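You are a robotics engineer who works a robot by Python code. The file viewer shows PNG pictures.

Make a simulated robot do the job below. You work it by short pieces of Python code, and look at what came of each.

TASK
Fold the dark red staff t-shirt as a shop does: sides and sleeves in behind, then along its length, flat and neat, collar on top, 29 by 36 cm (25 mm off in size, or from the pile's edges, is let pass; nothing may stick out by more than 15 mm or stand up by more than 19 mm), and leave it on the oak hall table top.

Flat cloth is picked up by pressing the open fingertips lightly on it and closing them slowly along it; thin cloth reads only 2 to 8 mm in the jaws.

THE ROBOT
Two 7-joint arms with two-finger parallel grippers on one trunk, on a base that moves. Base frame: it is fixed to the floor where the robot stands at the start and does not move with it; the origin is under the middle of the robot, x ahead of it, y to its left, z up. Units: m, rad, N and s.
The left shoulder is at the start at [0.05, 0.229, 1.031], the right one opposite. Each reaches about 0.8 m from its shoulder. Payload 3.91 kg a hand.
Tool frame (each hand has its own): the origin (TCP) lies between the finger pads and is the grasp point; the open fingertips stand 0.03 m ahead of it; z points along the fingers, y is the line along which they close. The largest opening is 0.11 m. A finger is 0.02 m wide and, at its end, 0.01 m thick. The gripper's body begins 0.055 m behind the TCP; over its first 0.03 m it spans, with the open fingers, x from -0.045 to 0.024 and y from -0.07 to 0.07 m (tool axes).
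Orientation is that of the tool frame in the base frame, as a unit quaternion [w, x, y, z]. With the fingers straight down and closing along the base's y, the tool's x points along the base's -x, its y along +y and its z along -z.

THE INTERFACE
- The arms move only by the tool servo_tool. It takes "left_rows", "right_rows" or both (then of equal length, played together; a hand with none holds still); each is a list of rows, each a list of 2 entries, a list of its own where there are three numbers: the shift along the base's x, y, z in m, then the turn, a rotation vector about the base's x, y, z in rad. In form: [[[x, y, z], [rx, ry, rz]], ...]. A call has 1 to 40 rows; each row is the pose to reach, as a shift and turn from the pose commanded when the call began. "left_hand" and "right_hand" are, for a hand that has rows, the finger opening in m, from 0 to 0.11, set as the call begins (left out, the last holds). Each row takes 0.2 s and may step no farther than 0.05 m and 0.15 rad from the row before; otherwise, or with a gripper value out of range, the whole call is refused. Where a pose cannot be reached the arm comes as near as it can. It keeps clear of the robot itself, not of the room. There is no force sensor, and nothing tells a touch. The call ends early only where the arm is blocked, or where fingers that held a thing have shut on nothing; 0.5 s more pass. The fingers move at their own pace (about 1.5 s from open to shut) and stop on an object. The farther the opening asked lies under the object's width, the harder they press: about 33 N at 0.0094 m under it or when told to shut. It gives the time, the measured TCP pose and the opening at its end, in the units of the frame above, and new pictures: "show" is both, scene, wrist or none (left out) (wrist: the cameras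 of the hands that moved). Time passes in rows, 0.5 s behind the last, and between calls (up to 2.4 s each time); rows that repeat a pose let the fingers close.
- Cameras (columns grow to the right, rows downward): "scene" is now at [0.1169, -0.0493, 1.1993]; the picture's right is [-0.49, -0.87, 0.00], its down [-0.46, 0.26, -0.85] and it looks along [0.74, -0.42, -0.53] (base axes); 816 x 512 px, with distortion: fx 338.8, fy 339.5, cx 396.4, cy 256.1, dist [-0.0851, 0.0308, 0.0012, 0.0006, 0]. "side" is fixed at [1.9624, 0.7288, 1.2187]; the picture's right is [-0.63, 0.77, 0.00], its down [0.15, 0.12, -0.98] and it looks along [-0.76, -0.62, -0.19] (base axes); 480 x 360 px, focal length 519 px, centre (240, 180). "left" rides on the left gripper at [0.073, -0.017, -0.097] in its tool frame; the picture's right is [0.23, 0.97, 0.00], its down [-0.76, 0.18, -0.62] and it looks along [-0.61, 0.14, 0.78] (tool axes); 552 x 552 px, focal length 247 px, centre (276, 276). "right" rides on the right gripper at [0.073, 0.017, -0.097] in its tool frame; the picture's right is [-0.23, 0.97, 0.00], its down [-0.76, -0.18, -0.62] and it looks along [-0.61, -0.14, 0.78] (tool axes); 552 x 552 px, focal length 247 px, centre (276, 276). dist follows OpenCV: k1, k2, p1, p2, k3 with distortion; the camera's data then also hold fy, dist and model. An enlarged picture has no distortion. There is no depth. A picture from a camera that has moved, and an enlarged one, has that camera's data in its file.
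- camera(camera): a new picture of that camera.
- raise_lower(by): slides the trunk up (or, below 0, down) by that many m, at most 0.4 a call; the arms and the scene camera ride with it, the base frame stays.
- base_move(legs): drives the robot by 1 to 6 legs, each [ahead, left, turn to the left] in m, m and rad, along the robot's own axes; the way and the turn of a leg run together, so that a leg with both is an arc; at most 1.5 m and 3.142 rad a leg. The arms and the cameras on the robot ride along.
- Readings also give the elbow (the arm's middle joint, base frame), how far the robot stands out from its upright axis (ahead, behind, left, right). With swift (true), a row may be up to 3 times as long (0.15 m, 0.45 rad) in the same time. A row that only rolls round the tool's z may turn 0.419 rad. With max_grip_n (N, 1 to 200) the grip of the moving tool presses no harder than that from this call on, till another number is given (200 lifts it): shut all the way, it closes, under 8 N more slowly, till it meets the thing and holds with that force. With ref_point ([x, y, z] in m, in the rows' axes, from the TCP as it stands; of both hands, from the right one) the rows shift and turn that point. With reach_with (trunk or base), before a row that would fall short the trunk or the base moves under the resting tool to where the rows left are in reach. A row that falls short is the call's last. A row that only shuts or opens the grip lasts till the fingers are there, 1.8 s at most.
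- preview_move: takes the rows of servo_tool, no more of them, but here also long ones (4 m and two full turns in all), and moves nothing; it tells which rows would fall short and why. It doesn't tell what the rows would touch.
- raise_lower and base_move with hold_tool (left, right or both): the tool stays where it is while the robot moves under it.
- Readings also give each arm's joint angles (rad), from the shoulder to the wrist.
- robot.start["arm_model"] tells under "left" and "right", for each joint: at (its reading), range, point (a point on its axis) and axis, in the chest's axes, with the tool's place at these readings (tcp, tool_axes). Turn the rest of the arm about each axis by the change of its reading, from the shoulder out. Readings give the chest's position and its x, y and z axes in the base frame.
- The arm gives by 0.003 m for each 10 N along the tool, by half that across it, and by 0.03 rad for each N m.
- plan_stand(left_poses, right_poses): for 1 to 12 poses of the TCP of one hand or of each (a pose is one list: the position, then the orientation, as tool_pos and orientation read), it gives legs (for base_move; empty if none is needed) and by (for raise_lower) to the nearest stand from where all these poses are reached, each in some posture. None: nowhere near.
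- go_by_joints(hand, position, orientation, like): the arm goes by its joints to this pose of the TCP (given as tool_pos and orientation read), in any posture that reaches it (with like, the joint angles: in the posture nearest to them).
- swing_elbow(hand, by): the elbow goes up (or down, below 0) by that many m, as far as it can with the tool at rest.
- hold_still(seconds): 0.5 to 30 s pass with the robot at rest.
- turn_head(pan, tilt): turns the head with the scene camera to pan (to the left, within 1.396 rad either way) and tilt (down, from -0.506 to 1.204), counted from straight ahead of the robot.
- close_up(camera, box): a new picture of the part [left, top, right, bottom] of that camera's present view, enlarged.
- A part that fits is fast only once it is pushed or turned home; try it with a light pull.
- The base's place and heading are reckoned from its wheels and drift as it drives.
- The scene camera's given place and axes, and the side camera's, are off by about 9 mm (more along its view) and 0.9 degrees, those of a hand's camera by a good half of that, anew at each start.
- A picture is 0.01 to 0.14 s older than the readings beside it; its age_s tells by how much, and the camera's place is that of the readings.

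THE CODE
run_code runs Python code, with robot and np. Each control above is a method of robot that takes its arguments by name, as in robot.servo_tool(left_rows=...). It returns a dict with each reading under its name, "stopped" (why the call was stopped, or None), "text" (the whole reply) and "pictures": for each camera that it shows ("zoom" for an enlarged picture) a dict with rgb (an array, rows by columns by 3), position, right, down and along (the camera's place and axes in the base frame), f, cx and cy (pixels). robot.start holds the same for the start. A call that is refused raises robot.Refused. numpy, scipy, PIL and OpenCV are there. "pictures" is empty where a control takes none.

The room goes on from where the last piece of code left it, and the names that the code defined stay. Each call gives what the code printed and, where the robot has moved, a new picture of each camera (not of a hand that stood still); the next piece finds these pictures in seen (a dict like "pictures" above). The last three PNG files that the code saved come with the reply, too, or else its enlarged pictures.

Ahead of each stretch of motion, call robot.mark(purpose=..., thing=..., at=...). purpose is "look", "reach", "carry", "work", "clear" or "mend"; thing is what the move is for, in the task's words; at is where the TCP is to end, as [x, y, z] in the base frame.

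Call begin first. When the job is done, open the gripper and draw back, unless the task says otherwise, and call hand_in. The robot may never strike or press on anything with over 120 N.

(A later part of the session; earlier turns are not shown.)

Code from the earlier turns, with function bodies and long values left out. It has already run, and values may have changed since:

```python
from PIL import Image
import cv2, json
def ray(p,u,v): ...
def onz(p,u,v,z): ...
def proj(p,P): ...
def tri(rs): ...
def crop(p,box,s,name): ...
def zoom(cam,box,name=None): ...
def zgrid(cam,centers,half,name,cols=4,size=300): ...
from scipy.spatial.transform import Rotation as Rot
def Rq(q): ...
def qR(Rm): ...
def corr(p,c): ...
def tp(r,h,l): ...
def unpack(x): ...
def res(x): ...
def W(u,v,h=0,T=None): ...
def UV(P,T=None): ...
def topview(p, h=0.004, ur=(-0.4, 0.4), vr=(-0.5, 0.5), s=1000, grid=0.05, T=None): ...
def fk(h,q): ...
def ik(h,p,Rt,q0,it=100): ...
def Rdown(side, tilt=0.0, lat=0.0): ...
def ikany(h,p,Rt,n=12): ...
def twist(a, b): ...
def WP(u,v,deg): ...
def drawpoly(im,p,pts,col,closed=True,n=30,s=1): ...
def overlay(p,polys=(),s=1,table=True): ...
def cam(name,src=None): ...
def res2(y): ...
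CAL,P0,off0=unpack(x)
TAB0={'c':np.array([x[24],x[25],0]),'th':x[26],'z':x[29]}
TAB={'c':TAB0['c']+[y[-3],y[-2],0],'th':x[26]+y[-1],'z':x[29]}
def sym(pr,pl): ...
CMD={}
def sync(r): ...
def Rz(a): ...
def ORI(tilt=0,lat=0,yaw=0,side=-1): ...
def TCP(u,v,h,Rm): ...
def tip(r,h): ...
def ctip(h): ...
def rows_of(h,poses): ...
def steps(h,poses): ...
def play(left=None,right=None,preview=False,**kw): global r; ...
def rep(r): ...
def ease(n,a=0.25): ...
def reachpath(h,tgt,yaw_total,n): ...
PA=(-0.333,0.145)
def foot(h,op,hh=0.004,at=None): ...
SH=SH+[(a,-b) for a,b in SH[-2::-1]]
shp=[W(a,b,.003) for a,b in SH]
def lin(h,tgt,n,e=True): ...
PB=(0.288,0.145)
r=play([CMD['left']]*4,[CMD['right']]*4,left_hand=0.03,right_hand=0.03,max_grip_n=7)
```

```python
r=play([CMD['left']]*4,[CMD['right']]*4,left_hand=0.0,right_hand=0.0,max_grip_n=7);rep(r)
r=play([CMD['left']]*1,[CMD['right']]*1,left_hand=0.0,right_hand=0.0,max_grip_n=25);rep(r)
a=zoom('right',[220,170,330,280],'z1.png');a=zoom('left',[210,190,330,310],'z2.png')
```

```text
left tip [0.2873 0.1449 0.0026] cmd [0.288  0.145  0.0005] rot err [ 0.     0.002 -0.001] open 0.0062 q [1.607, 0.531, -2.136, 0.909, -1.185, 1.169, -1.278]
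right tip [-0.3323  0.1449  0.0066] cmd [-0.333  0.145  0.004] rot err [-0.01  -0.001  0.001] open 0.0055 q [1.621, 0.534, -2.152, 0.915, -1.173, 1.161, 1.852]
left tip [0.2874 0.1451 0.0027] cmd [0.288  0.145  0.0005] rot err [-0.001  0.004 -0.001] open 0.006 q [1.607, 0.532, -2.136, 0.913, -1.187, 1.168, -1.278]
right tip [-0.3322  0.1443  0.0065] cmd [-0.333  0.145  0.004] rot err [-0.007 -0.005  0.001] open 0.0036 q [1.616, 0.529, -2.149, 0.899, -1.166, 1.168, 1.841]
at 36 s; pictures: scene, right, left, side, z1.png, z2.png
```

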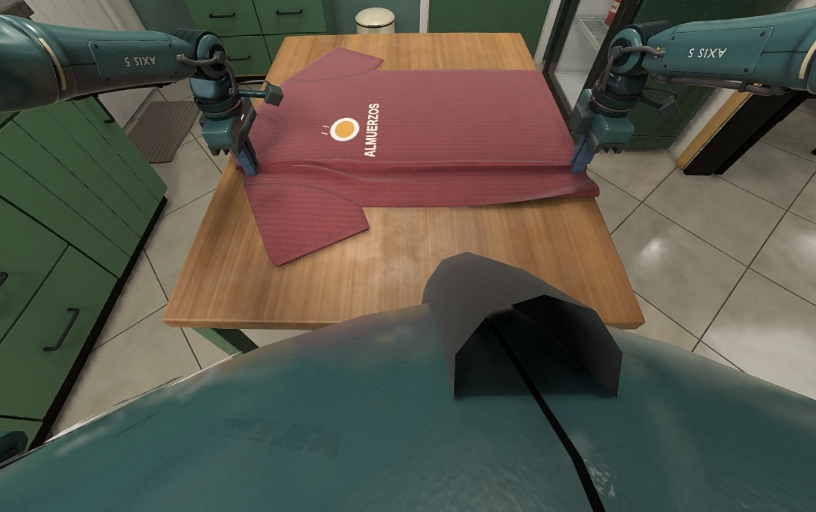

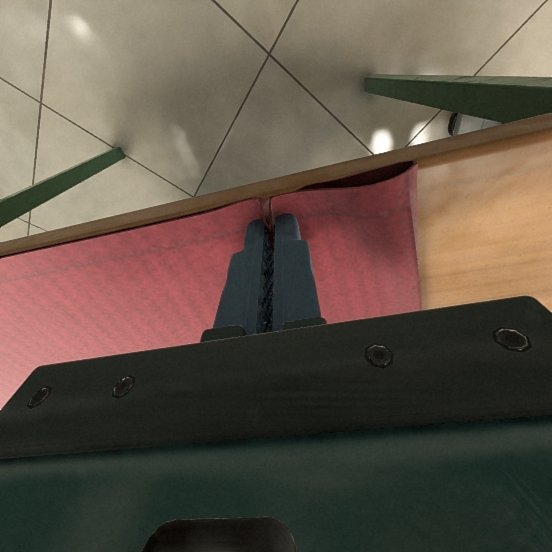

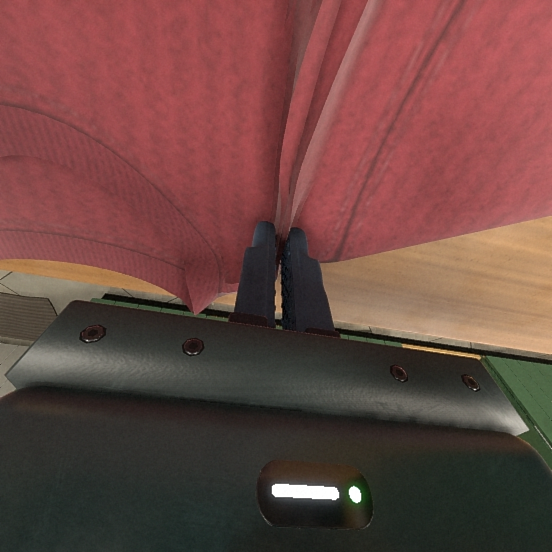

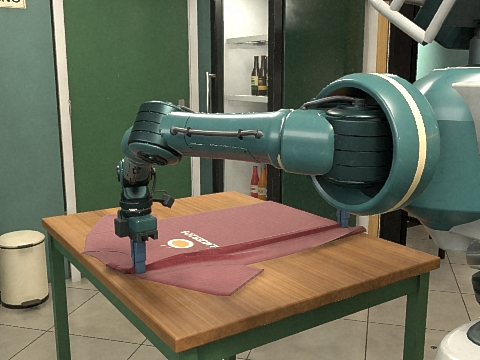

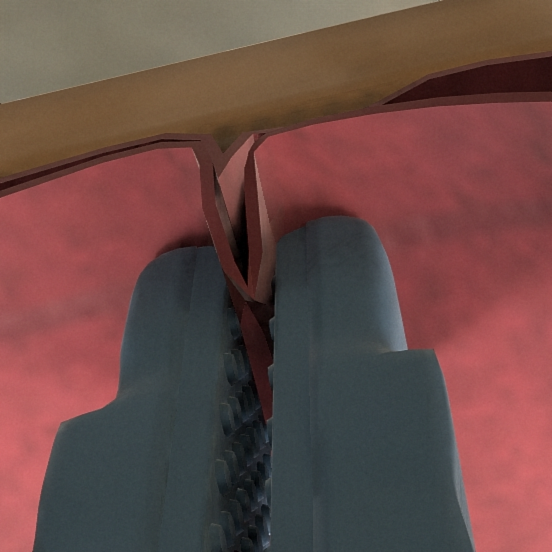

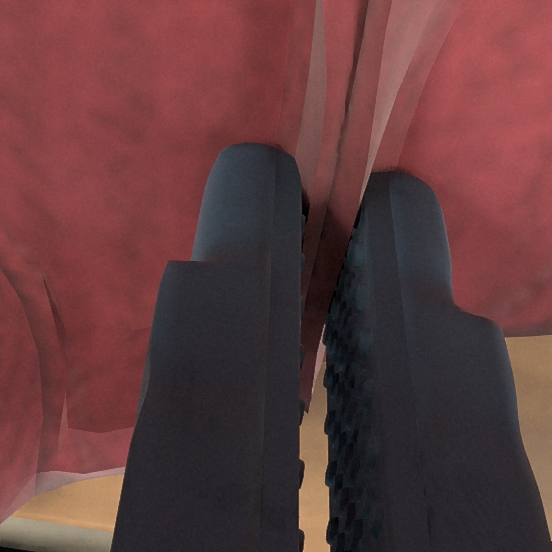

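```python
def enh(im,g=0.6,s=2): return cv2.resize((255*(im/255.)**g).astype(np.uint8),None,fx=s,fy=s,interpolation=cv2.INTER_CUBIC)
a=zoom('right',[222,170,314,262]);Image.fromarray(enh(a['rgb'][60:400,120:440],0.55,3)).save('z1.png')
a=zoom('right',[260,110,440,290]);Image.fromarray(enh(a['rgb'],0.6,2)).save('z2.png')
a=zoom('scene',[500,140,636,225]);Image.fromarray(a['rgb']).save('z3.png')
print(UV(onz(cam('right'),415,161,TAB['z']+.002)))
```

```text
[-0.35239477  0.21540479  0.002     ]
at 36 s; pictures: z1.png, z2.png, z3.png
```

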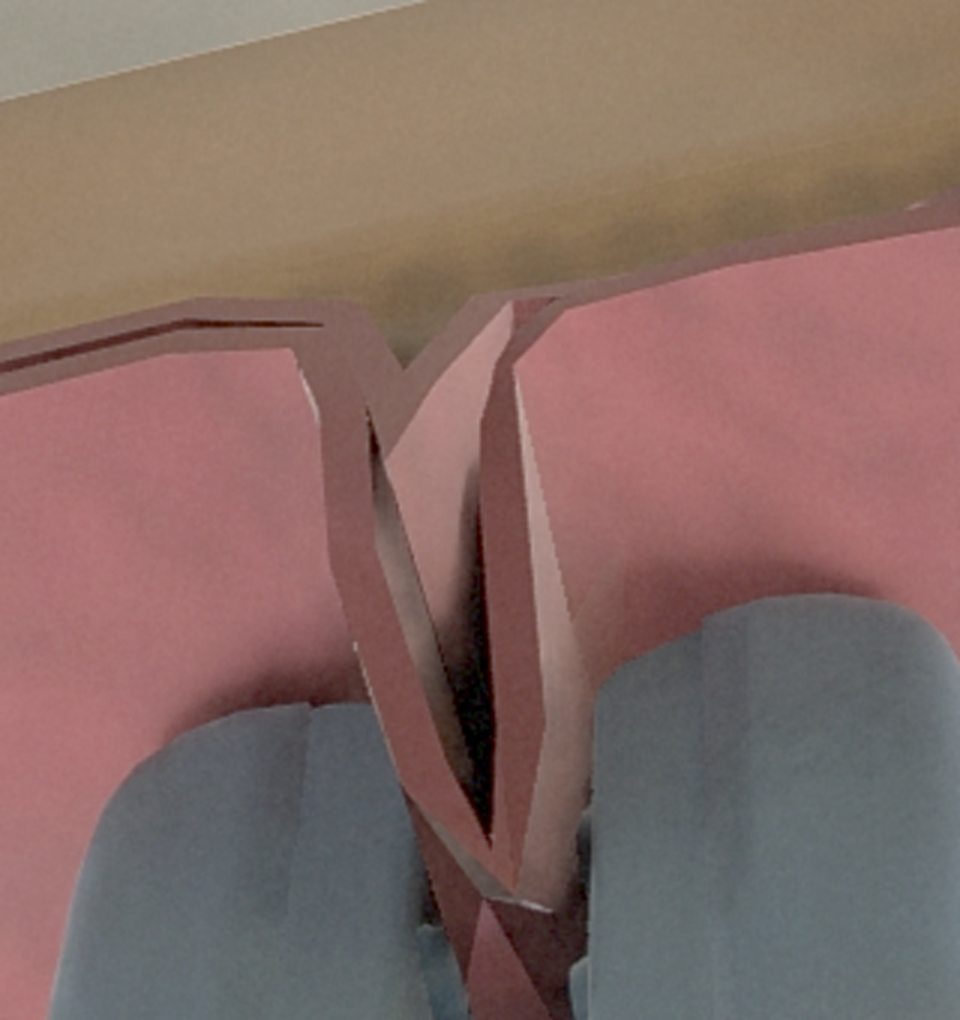

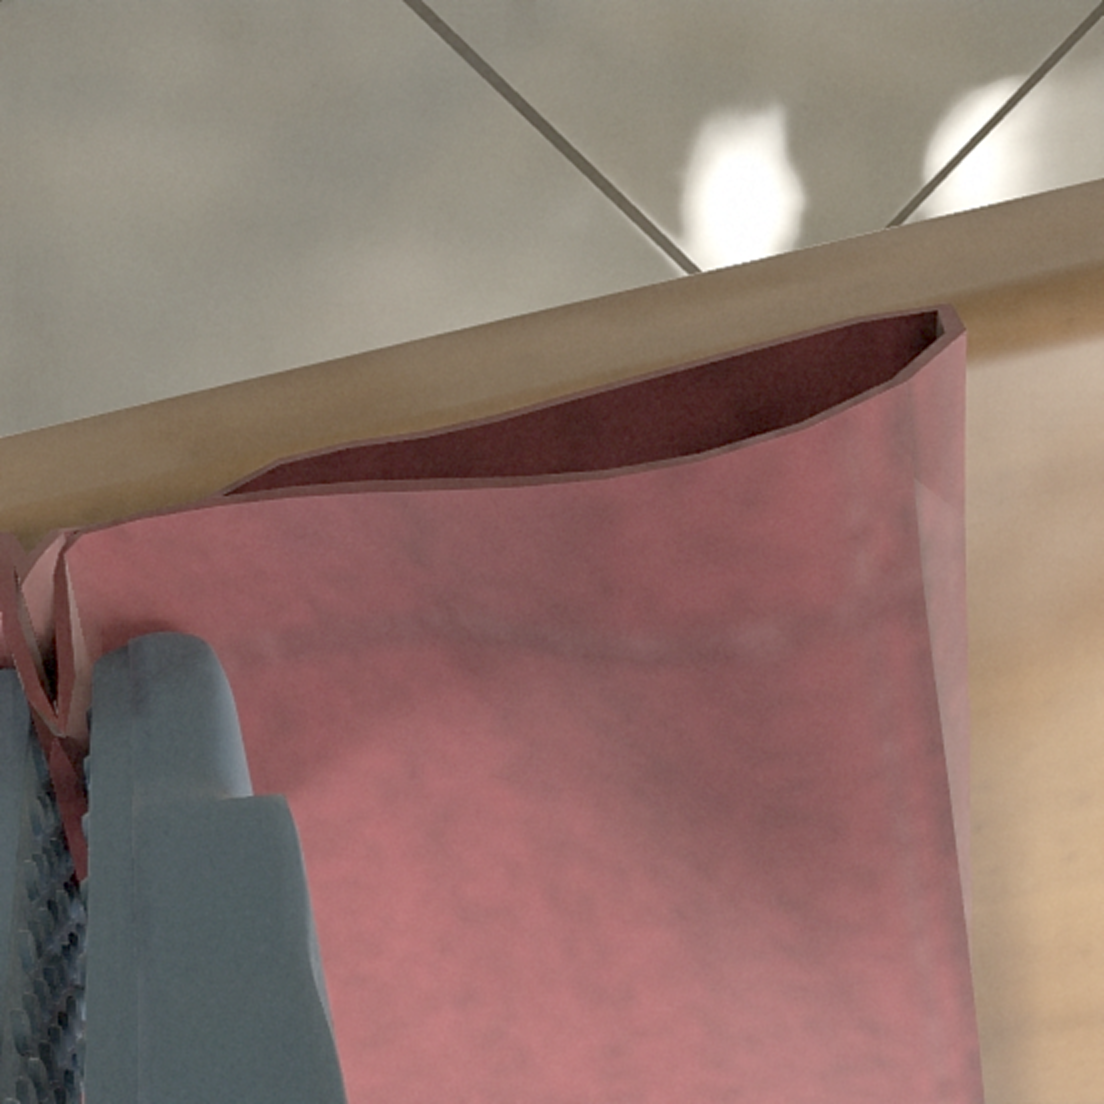

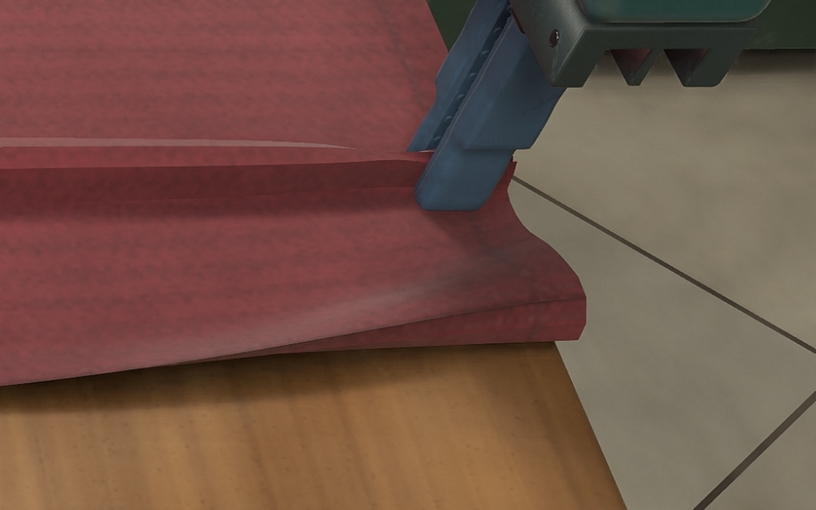

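```python
rep(r)
robot.mark(purpose='work',thing='dark red staff t-shirt, lift by the fold line to turn it over',at=TCP(PA[0],0.155,0.045,ORI())[0].tolist())
r=play(lin('left',TCP(PB[0]+0.002,0.155,0.041,ORI()),4),lin('right',TCP(PA[0],0.155,0.045,ORI()),4));rep(r)
a=zoom('right',[180,110,400,330]);Image.fromarray(enh(a['rgb'],0.6,2)).save('z1.png')
```

```text
left tip [0.2874 0.1451 0.0027] cmd [0.288  0.145  0.0005] rot err [-0.001  0.004 -0.001] open 0.006 q [1.607, 0.532, -2.136, 0.913, -1.187, 1.168, -1.278]
right tip [-0.3322  0.1443  0.0065] cmd [-0.333  0.145  0.004] rot err [-0.007 -0.005  0.001] open 0.0036 q [1.616, 0.529, -2.149, 0.899, -1.166, 1.168, 1.841]
left tip [0.29   0.1549 0.0421] cmd [0.29  0.155 0.041] rot err [-0.001  0.004  0.001] open 0.006 q [1.709, 0.6, -2.136, 1.044, -1.206, 1.216, -1.223]
right tip [-0.3331  0.1551  0.0446] cmd [-0.333  0.155  0.045] rot err [-0.001 -0.006 -0.001] open 0.0036 q [1.719, 0.592, -2.154, 1.03, -1.185, 1.216, 1.901]
at 38 s; pictures: scene, right, left, side, z1.png
```

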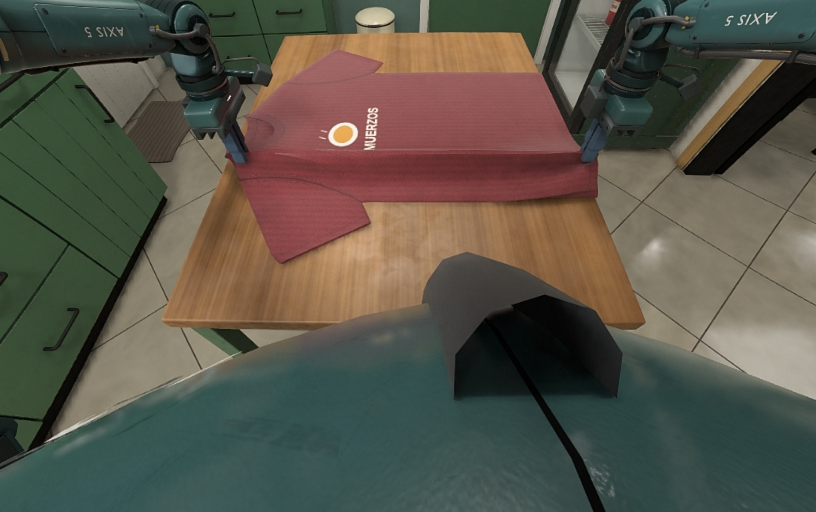

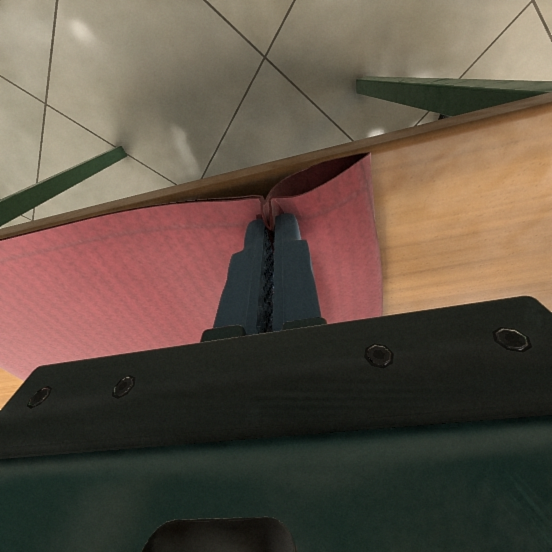

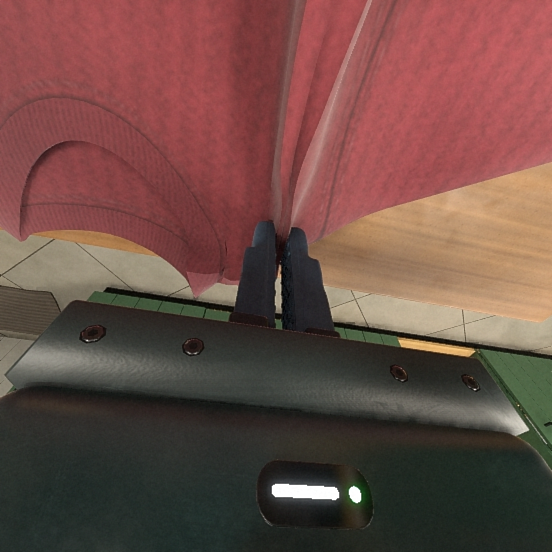

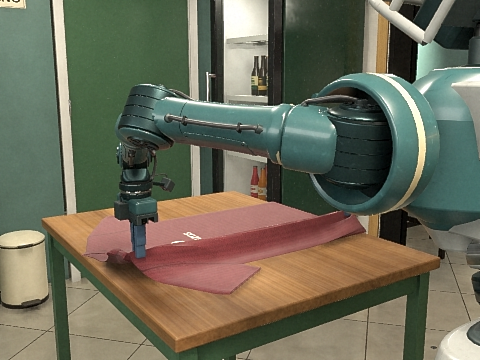

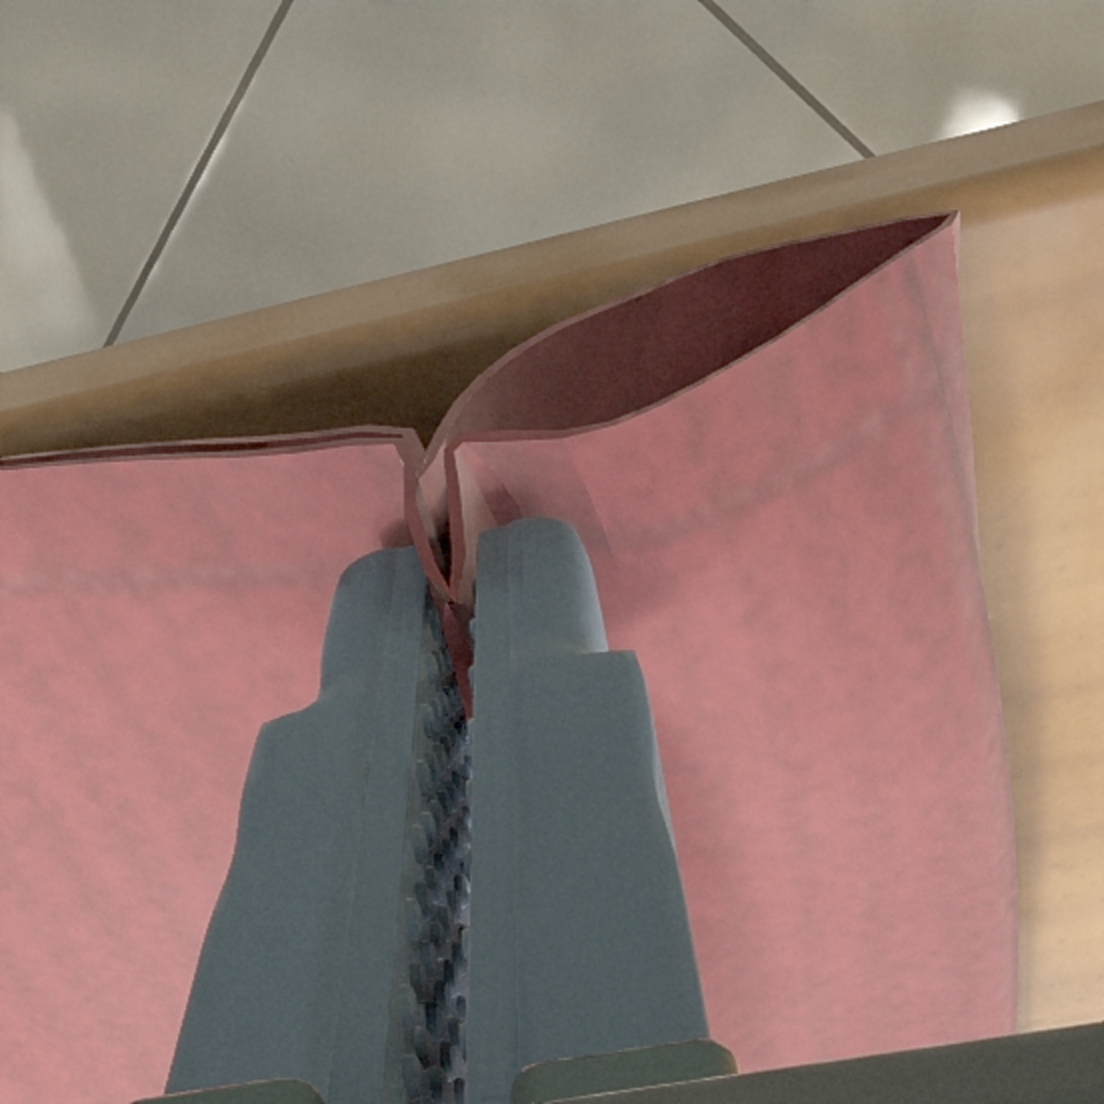

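```python
from scipy.interpolate import PchipInterpolator, CubicSpline
def curve(keys,n,a=0.25,w=None):
    K=np.array(keys,float);w=np.array(w if w is not None else [1]*K.shape[1],float)
    d=np.r_[0,np.cumsum(np.linalg.norm(np.diff(K,axis=0)*w,axis=1))];f=PchipInterpolator(d,K,axis=0)
    tt=np.linspace(0,d[-1],600);Q=f(tt);dd=np.r_[0,np.cumsum(np.linalg.norm(np.diff(Q,axis=0)*w,axis=1))]
    return f(np.interp(ease(n,a)*dd[-1],dd,tt))
UL,UR=0.291,-0.3335
C=curve([(0.155,0.045,0),(0.19,0.2,0.2),(0.30,0.37,0.6),(0.42,0.49,0.92),(0.475,0.525,1.0)],20,w=[1,1,.1])
Lp=[TCP(UL,v,h-0.004,ORI(t)) for v,h,t in C];Rp=[TCP(UR,v,h,ORI(t)) for v,h,t in C]
print(steps('left',Lp),steps('right',Rp))
fut=[(0.47,0.46,.9),(0.32,0.33,.55),(0.17,0.2,.25)]
q=play(Lp+[TCP(UL,v,h,ORI(t)) for v,h,t in fut],Rp+[TCP(UR,v,h,ORI(t)) for v,h,t in fut],preview=True)
if 'every row is in reach' in q['text']:
    robot.mark(purpose='work',thing='dark red staff t-shirt, lift by the fold line to turn it over',at=Rp[-1][0].tolist())
    r=play(Lp,Rp);rep(r)
```

```text
(np.float64(0.0369), 0.075) (np.float64(0.0369), 0.075)
every row is in reach
left tip [0.2902 0.4753 0.5211] cmd [0.291 0.475 0.521] rot err [ 0.006 -0.003 -0.005] open 0.0053 q [2.73, 1.299, -1.23, 2.164, -1.237, 1.95, -0.632]
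right tip [-0.3331  0.4758  0.5248] cmd [-0.3335  0.475   0.525 ] rot err [-0.002 -0.003  0.   ] open 0.0036 q [2.765, 1.304, -1.271, 2.154, -1.243, 1.936, 2.491]
at 43 s; pictures: scene, right, left, side
```

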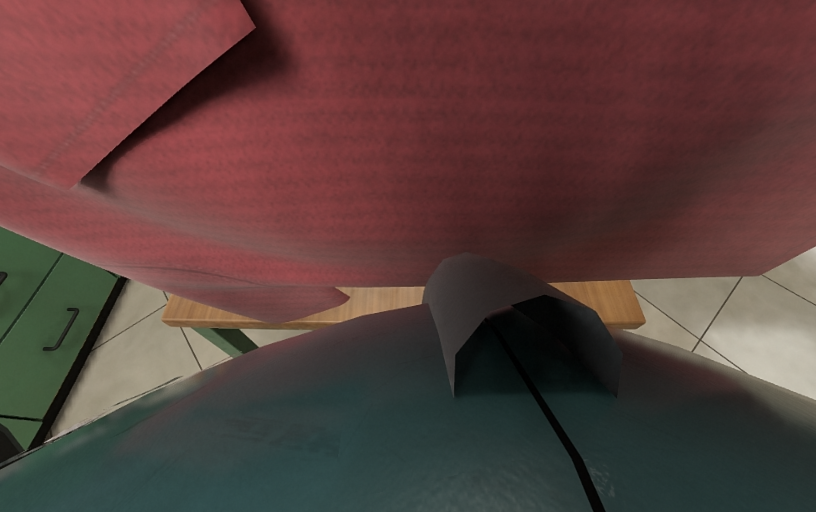

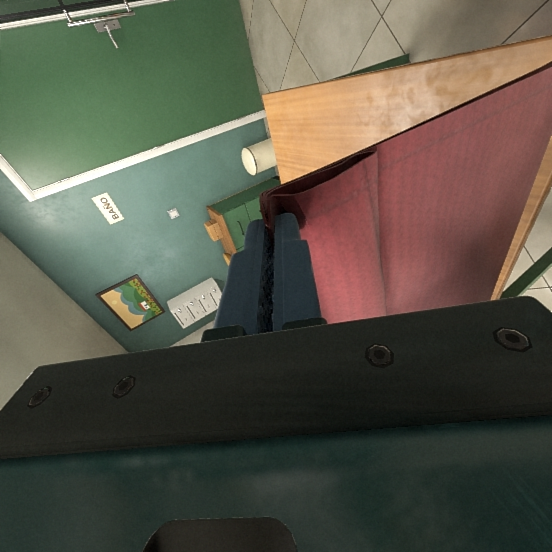

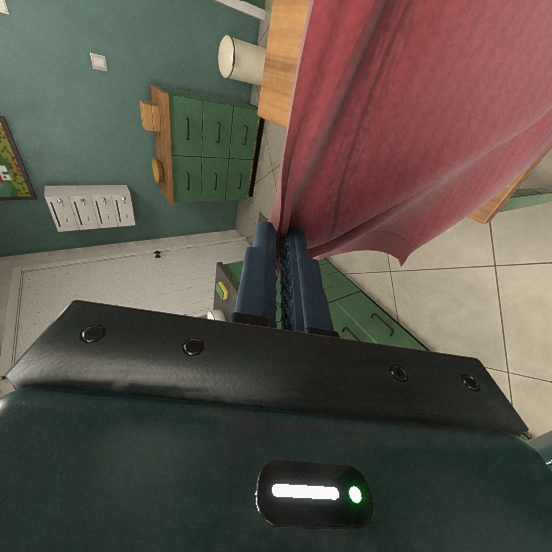

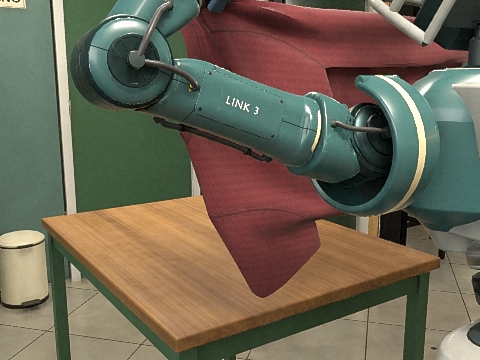

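```python
def sidecam(p):
    # side camera expressed in the present (odometry) frame
    q=corr(p,CAL['side']);dR=Rz(TAB['th']-TAB0['th'])
    q['position']=dR@(q['position']-TAB0['c'])+TAB['c']
    for k in('right','down','along'): q[k]=dR@q[k]
    return q
s_=sidecam(seen['side']);c_=cam('scene')
for n,a,b in(('tip',(262,298),(280,321)),('in',(320,246),(350,298))):
    P,e=tri([ray(s_,*a),ray(c_,*b)]);print(n,UV(P).round(3),np.round(e,3))
P,e=tri([ray(c_,762,275),ray(cam('right'),551,68)]);print(UV(P).round(3),e)
a=zoom('side',[160,150,380,315],'z1.png')
a=zoom('right',[220,110,420,310]);Image.fromarray(enh(a['rgb'],0.6,2)).save('z2.png')
a=zoom('left',[250,130,450,330]);Image.fromarray(enh(a['rgb'],0.7,2)).save('z3.png')
```

```text
tip [0.166 0.448 0.02 ] [0.008 0.008]
in [0.052 0.464 0.108] [0.001 0.001]
[-0.343  0.464  0.175] [0.008473840435063721, 0.00847384043506376]
at 45 s; pictures: z1.png, z2.png, z3.png
```

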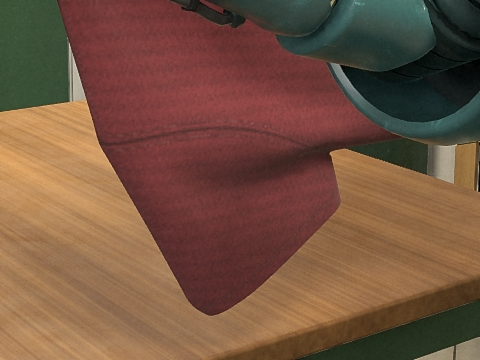

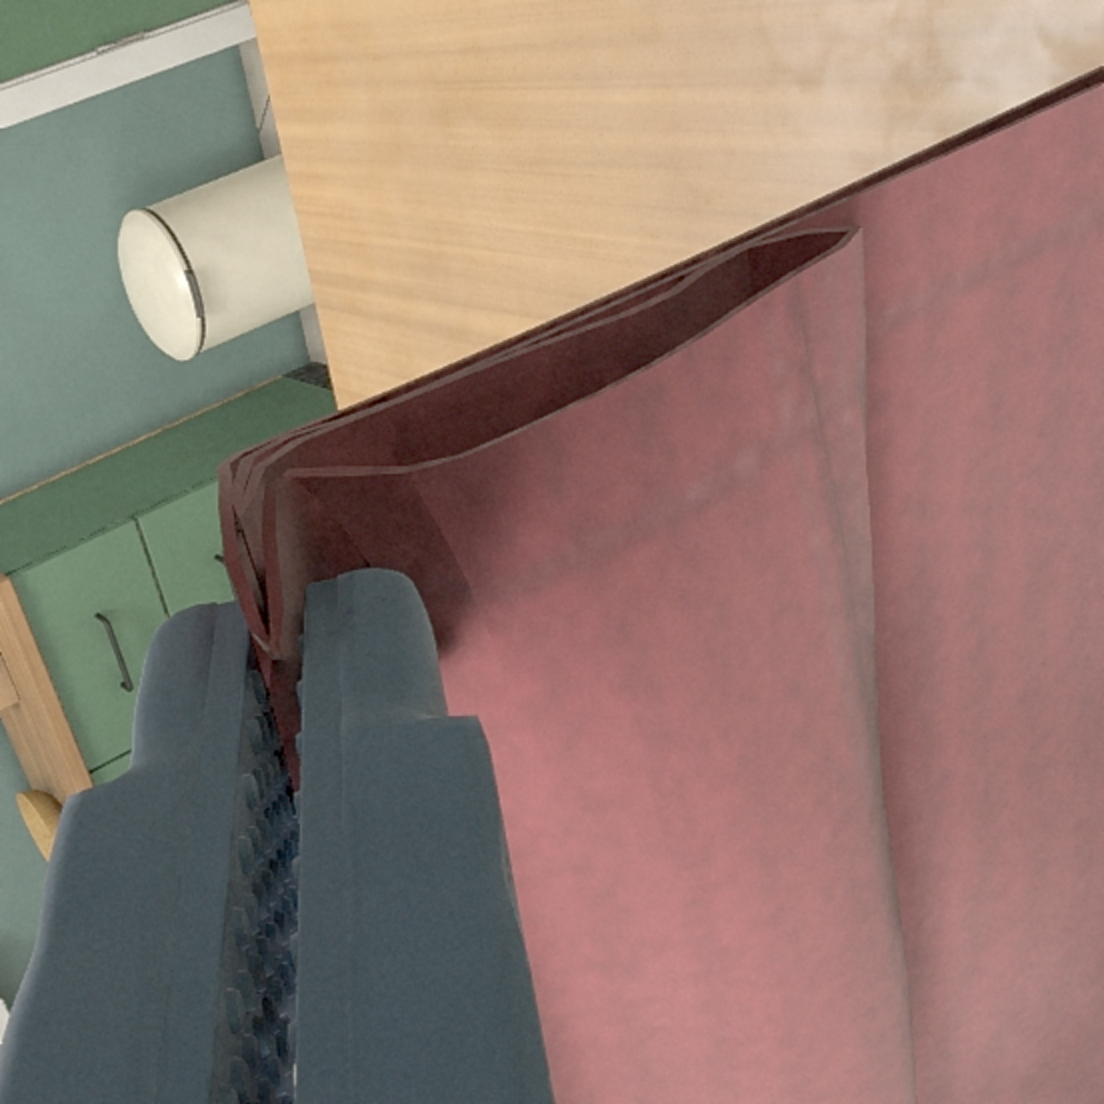

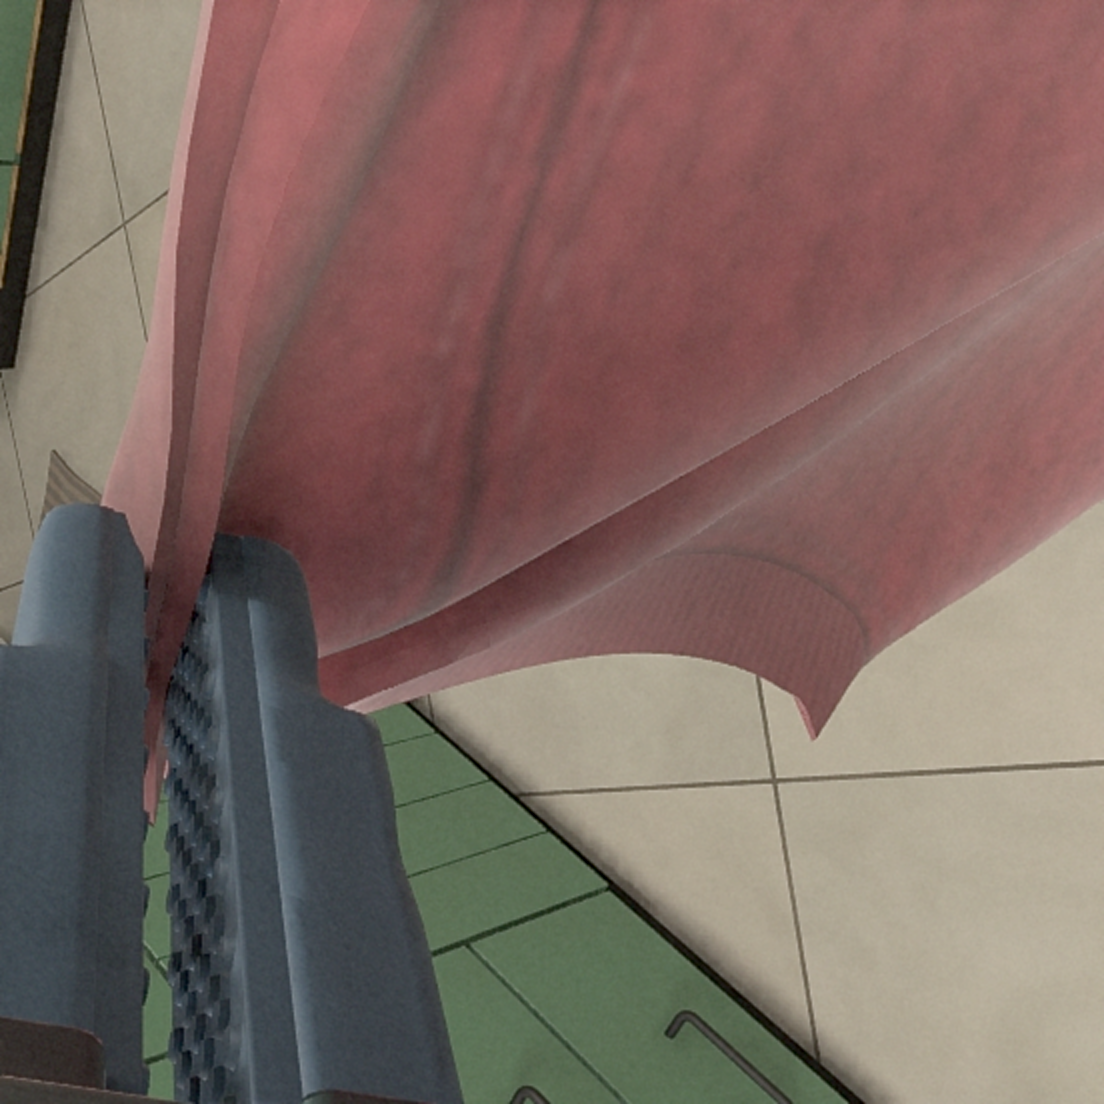

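```python
C=curve([(0.475,0.525,1.0),(0.494,0.50,1.05),(0.488,0.465,0.98),(0.44,0.425,0.82),(0.30,0.305,0.45),(0.155,0.18,0.15)],20,a=0.15,w=[1,1,.1])
Lp=[TCP(UL,v,h-0.004,ORI(t)) for v,h,t in C];Rp=[TCP(UR,v,h,ORI(t)) for v,h,t in C]
print(steps('left',Lp),steps('right',Rp))
q=play(Lp,Rp,preview=True)
if 'every row is in reach' in q['text']:
    robot.mark(purpose='work',thing='dark red staff t-shirt, lay it face down with the first side folded in',at=Rp[-1][0].tolist())
    r=play(Lp,Rp);rep(r)
```

```text
(np.float64(0.0294), 0.075) (np.float64(0.0294), 0.075)
every row is in reach
left tip [0.291  0.1552 0.176 ] cmd [0.291 0.155 0.176] rot err [ 0.003  0.003 -0.003] open 0.005 q [1.782, 0.777, -1.726, 1.26, -1.491, 1.478, -1.094]
right tip [-0.3331  0.1554  0.1799] cmd [-0.3335  0.155   0.18  ] rot err [-0.002  0.002 -0.   ] open 0.0034 q [1.766, 0.773, -1.688, 1.255, -1.515, 1.499, 2.044]
at 50 s; pictures: scene, right, left, side
```

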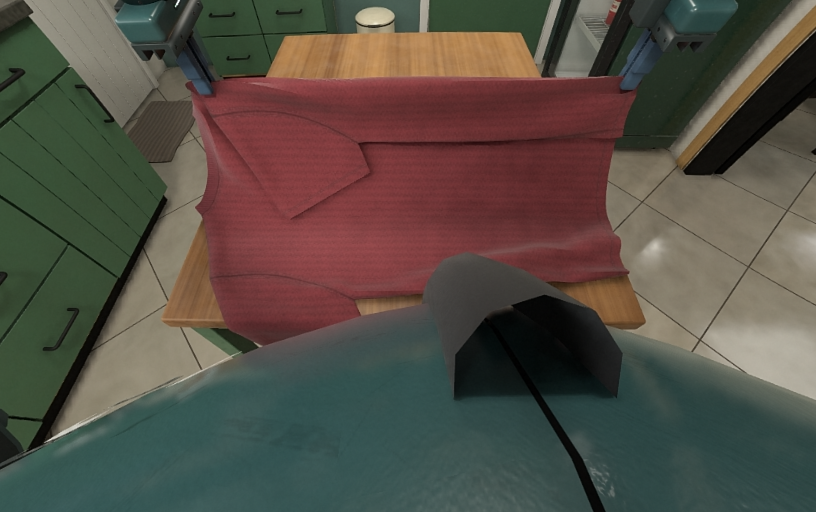

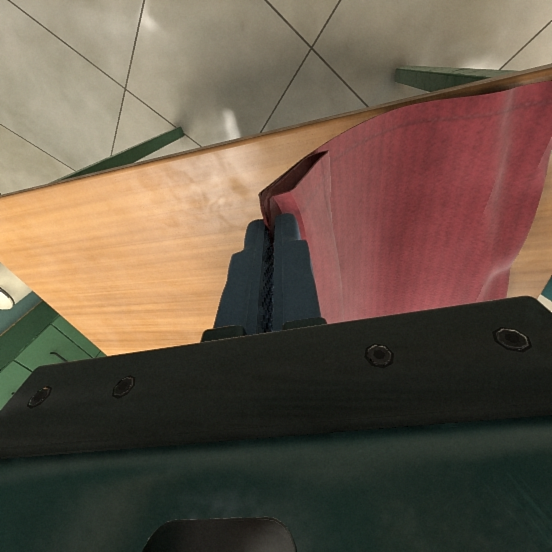

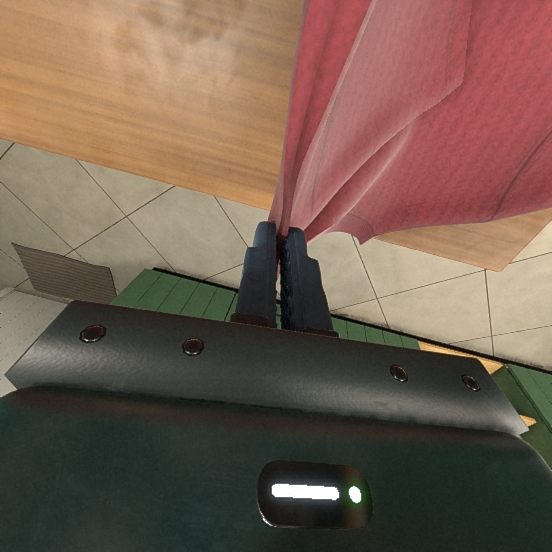

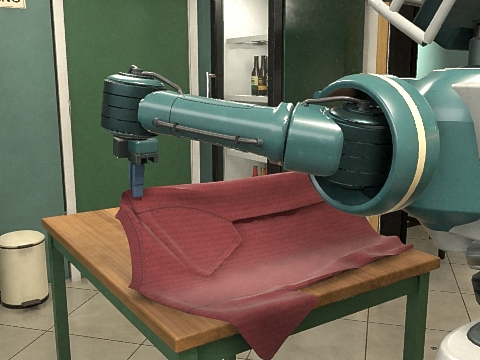

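```python
Image.fromarray(topview(cam('scene'),ur=(-.42,.42),vr=(-.2,.5))).save('z1.png')
robot.mark(purpose='work',thing='dark red staff t-shirt, lay it face down with the first side folded in',at=TCP(UR,-0.05,0.01,ORI())[0].tolist())
r=robot.base_move(legs=[[0.16,0,0]],hold_tool='both');print(r['text']);rep(r);print(UV(r['chest position']))
Image.fromarray(overlay(cam('scene',r['pictures']),[],2)).save('z2.png')
```

```text
time_s: 53.8
left_tool_pos: [1.2834, -0.1099, 1.0056]
left_orientation: [-0.01, 0.148, 0.986, -0.075]
left_opening: 0.005
left_joint angles: [1.883, 1.211, -1.726, 2.012, -1.524, 1.543, -0.775]
left_elbow: [1.548, 0.0718, 1.1671]
right_tool_pos: [0.6858, 0.0719, 1.009]
right_orientation: [-0.012, 0.146, 0.986, -0.075]
right_opening: 0.0034
right_joint angles: [1.857, 1.21, -1.686, 2.005, -1.524, 1.56, 2.36]
right_elbow: [0.5691, 0.371, 1.1649]
trunk travel left (down, up): [-0.351, 0.152]
robot x, y, heading: [1.1136, 0.3858, -1.87]
stands out: [0.47, 0.3, 0.58, 0.58]
chest position: [1.109, 0.3868, 1.131]
chest axes: [[-0.2931, -0.9561, 0.0], [0.9561, -0.2931, 0.0], [0.0, 0.0, 1.0]]
head pan, tilt: [0.002, 1.0]
left tip [0.2913 0.1576 0.1767] cmd [0.291 0.155 0.176] rot err [-0.002 -0.002 -0.002] open 0.005 q [1.883, 1.211, -1.726, 2.012, -1.524, 1.543, -0.775]
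right tip [-0.3335  0.1573  0.1801] cmd [-0.3335  0.155   0.18  ] rot err [-0.001  0.002  0.002] open 0.0034 q [1.857, 1.21, -1.686, 2.005, -1.524, 1.56, 2.36]
[-0.02036631  0.58643162  0.33172811]
at 54 s; pictures: scene, side, z1.png, z2.png
```

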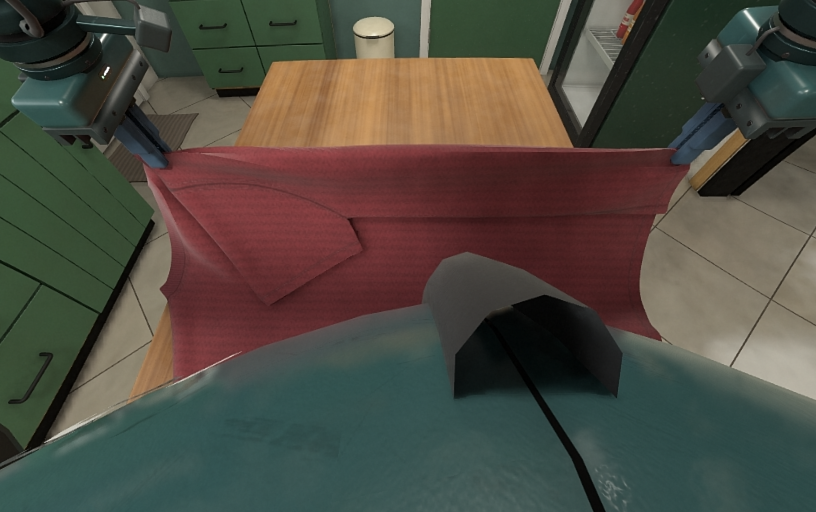

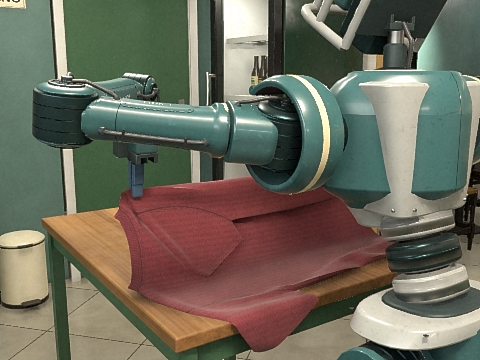

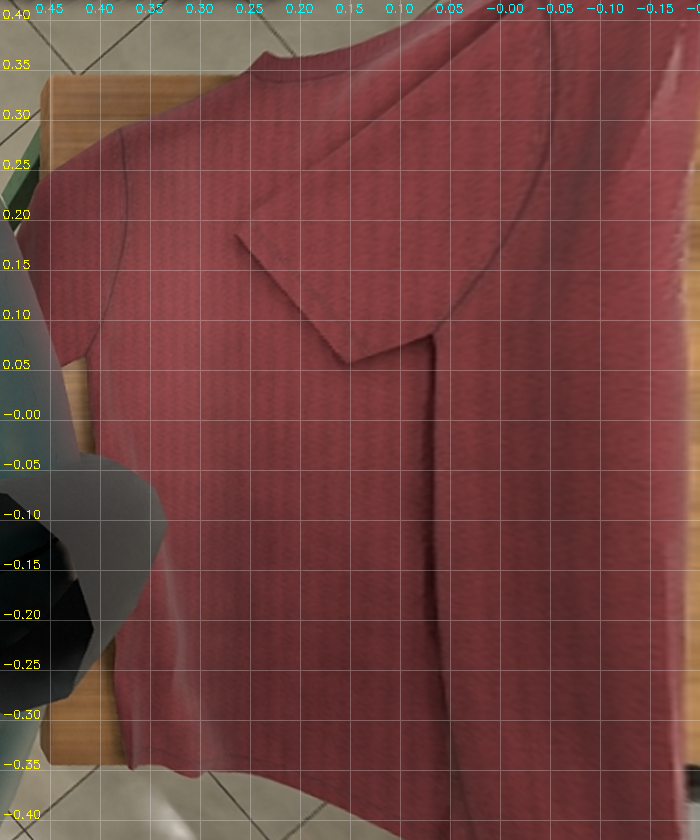

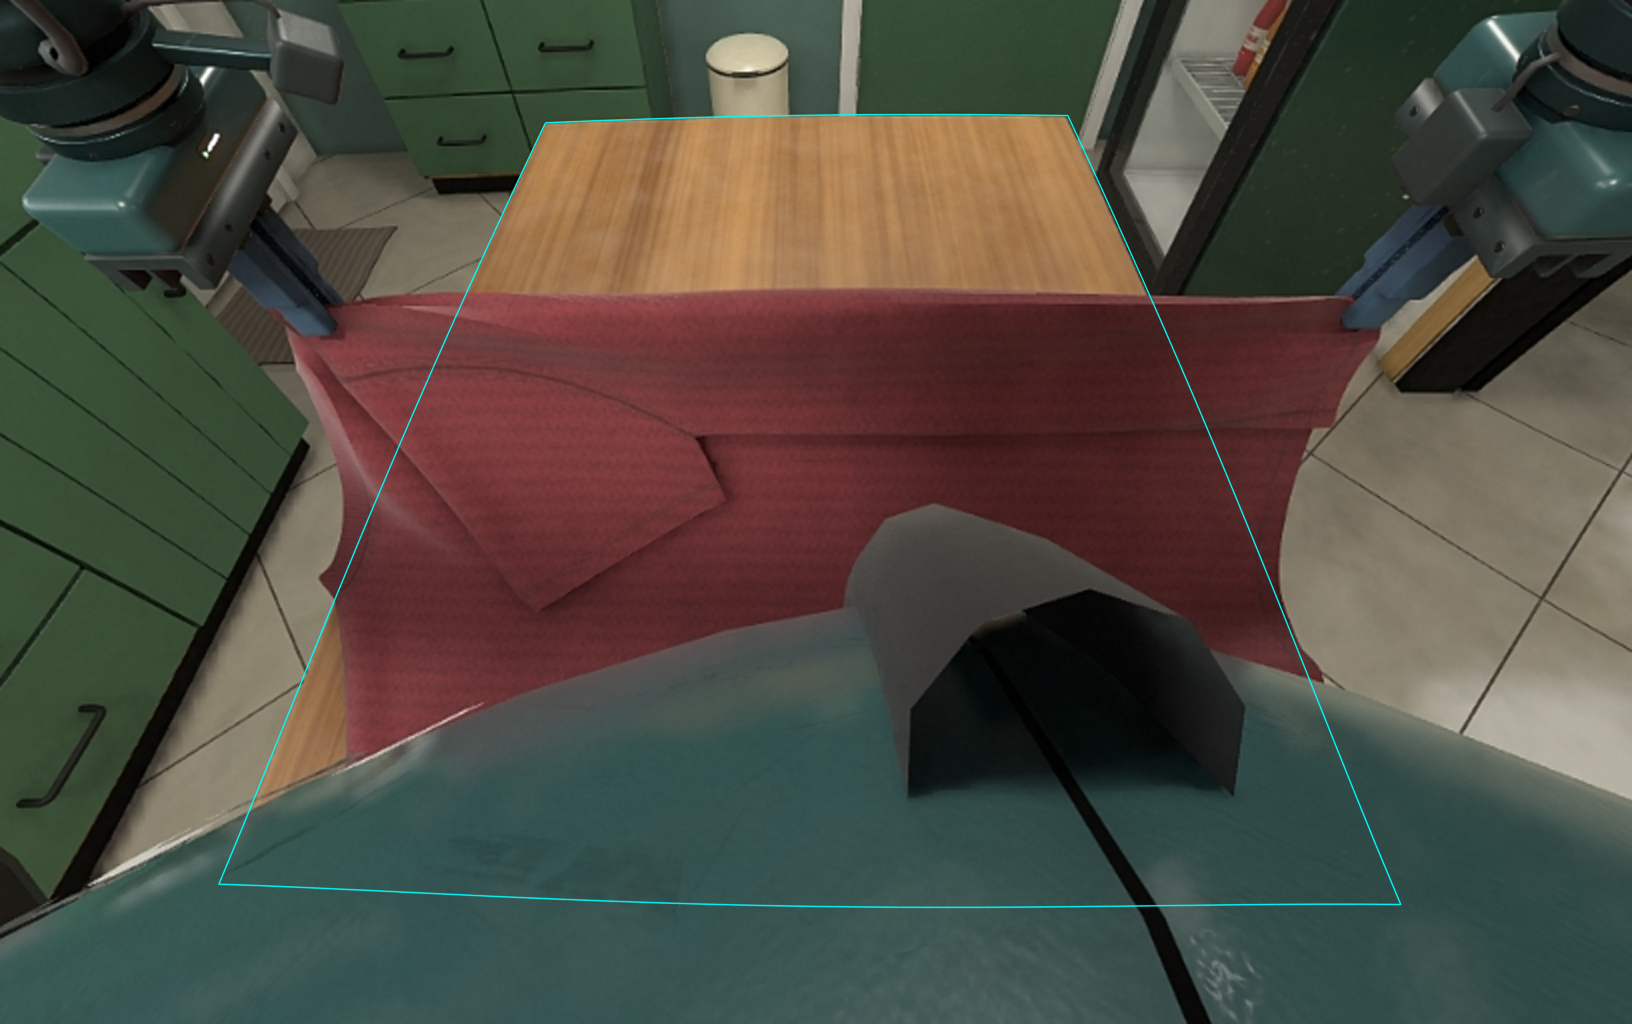

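```python
sync(r)
C=curve([(0.157,0.18,0.15),(0.08,0.11,0.08),(0.0,0.045,0.05),(-0.055,0.016,0.06)],11,a=0.3,w=[1,1,.1])
Lp=[TCP(UL,v,h-0.004,ORI(t)) for v,h,t in C];Rp=[TCP(UR,v,h,ORI(t)) for v,h,t in C]
print(steps('left',Lp),steps('right',Rp))
q=play(Lp+[TCP(UL,-0.1,0.02,ORI(.3))],Rp+[TCP(UR,-0.1,0.025,ORI(.3))],preview=True)
if 'every row is in reach' in q['text']:
    r=play(Lp,Rp);rep(r)
    a=zoom('right',[180,130,380,330]);Image.fromarray(enh(a['rgb'],0.7,1.5)).save('z1.png')
    a=zoom('left',[190,150,390,350]);Image.fromarray(enh(a['rgb'],0.7,1.5)).save('z2.png')
```

```text
(np.float64(0.0316), 0.021) (np.float64(0.0316), 0.021)
every row is in reach
left tip [ 0.2905 -0.0548  0.0122] cmd [ 0.291 -0.055  0.012] rot err [0.002 0.003 0.004] open 0.005 q [1.452, 0.447, -1.751, 0.628, -1.454, 1.29, -1.386]
right tip [-0.3336 -0.0547  0.0157] cmd [-0.3335 -0.055   0.016 ] rot err [-0.001 -0.001 -0.004] open 0.0034 q [1.443, 0.447, -1.702, 0.627, -1.496, 1.309, 1.754]
at 57 s; pictures: scene, right, left, side, z1.png, z2.png
```

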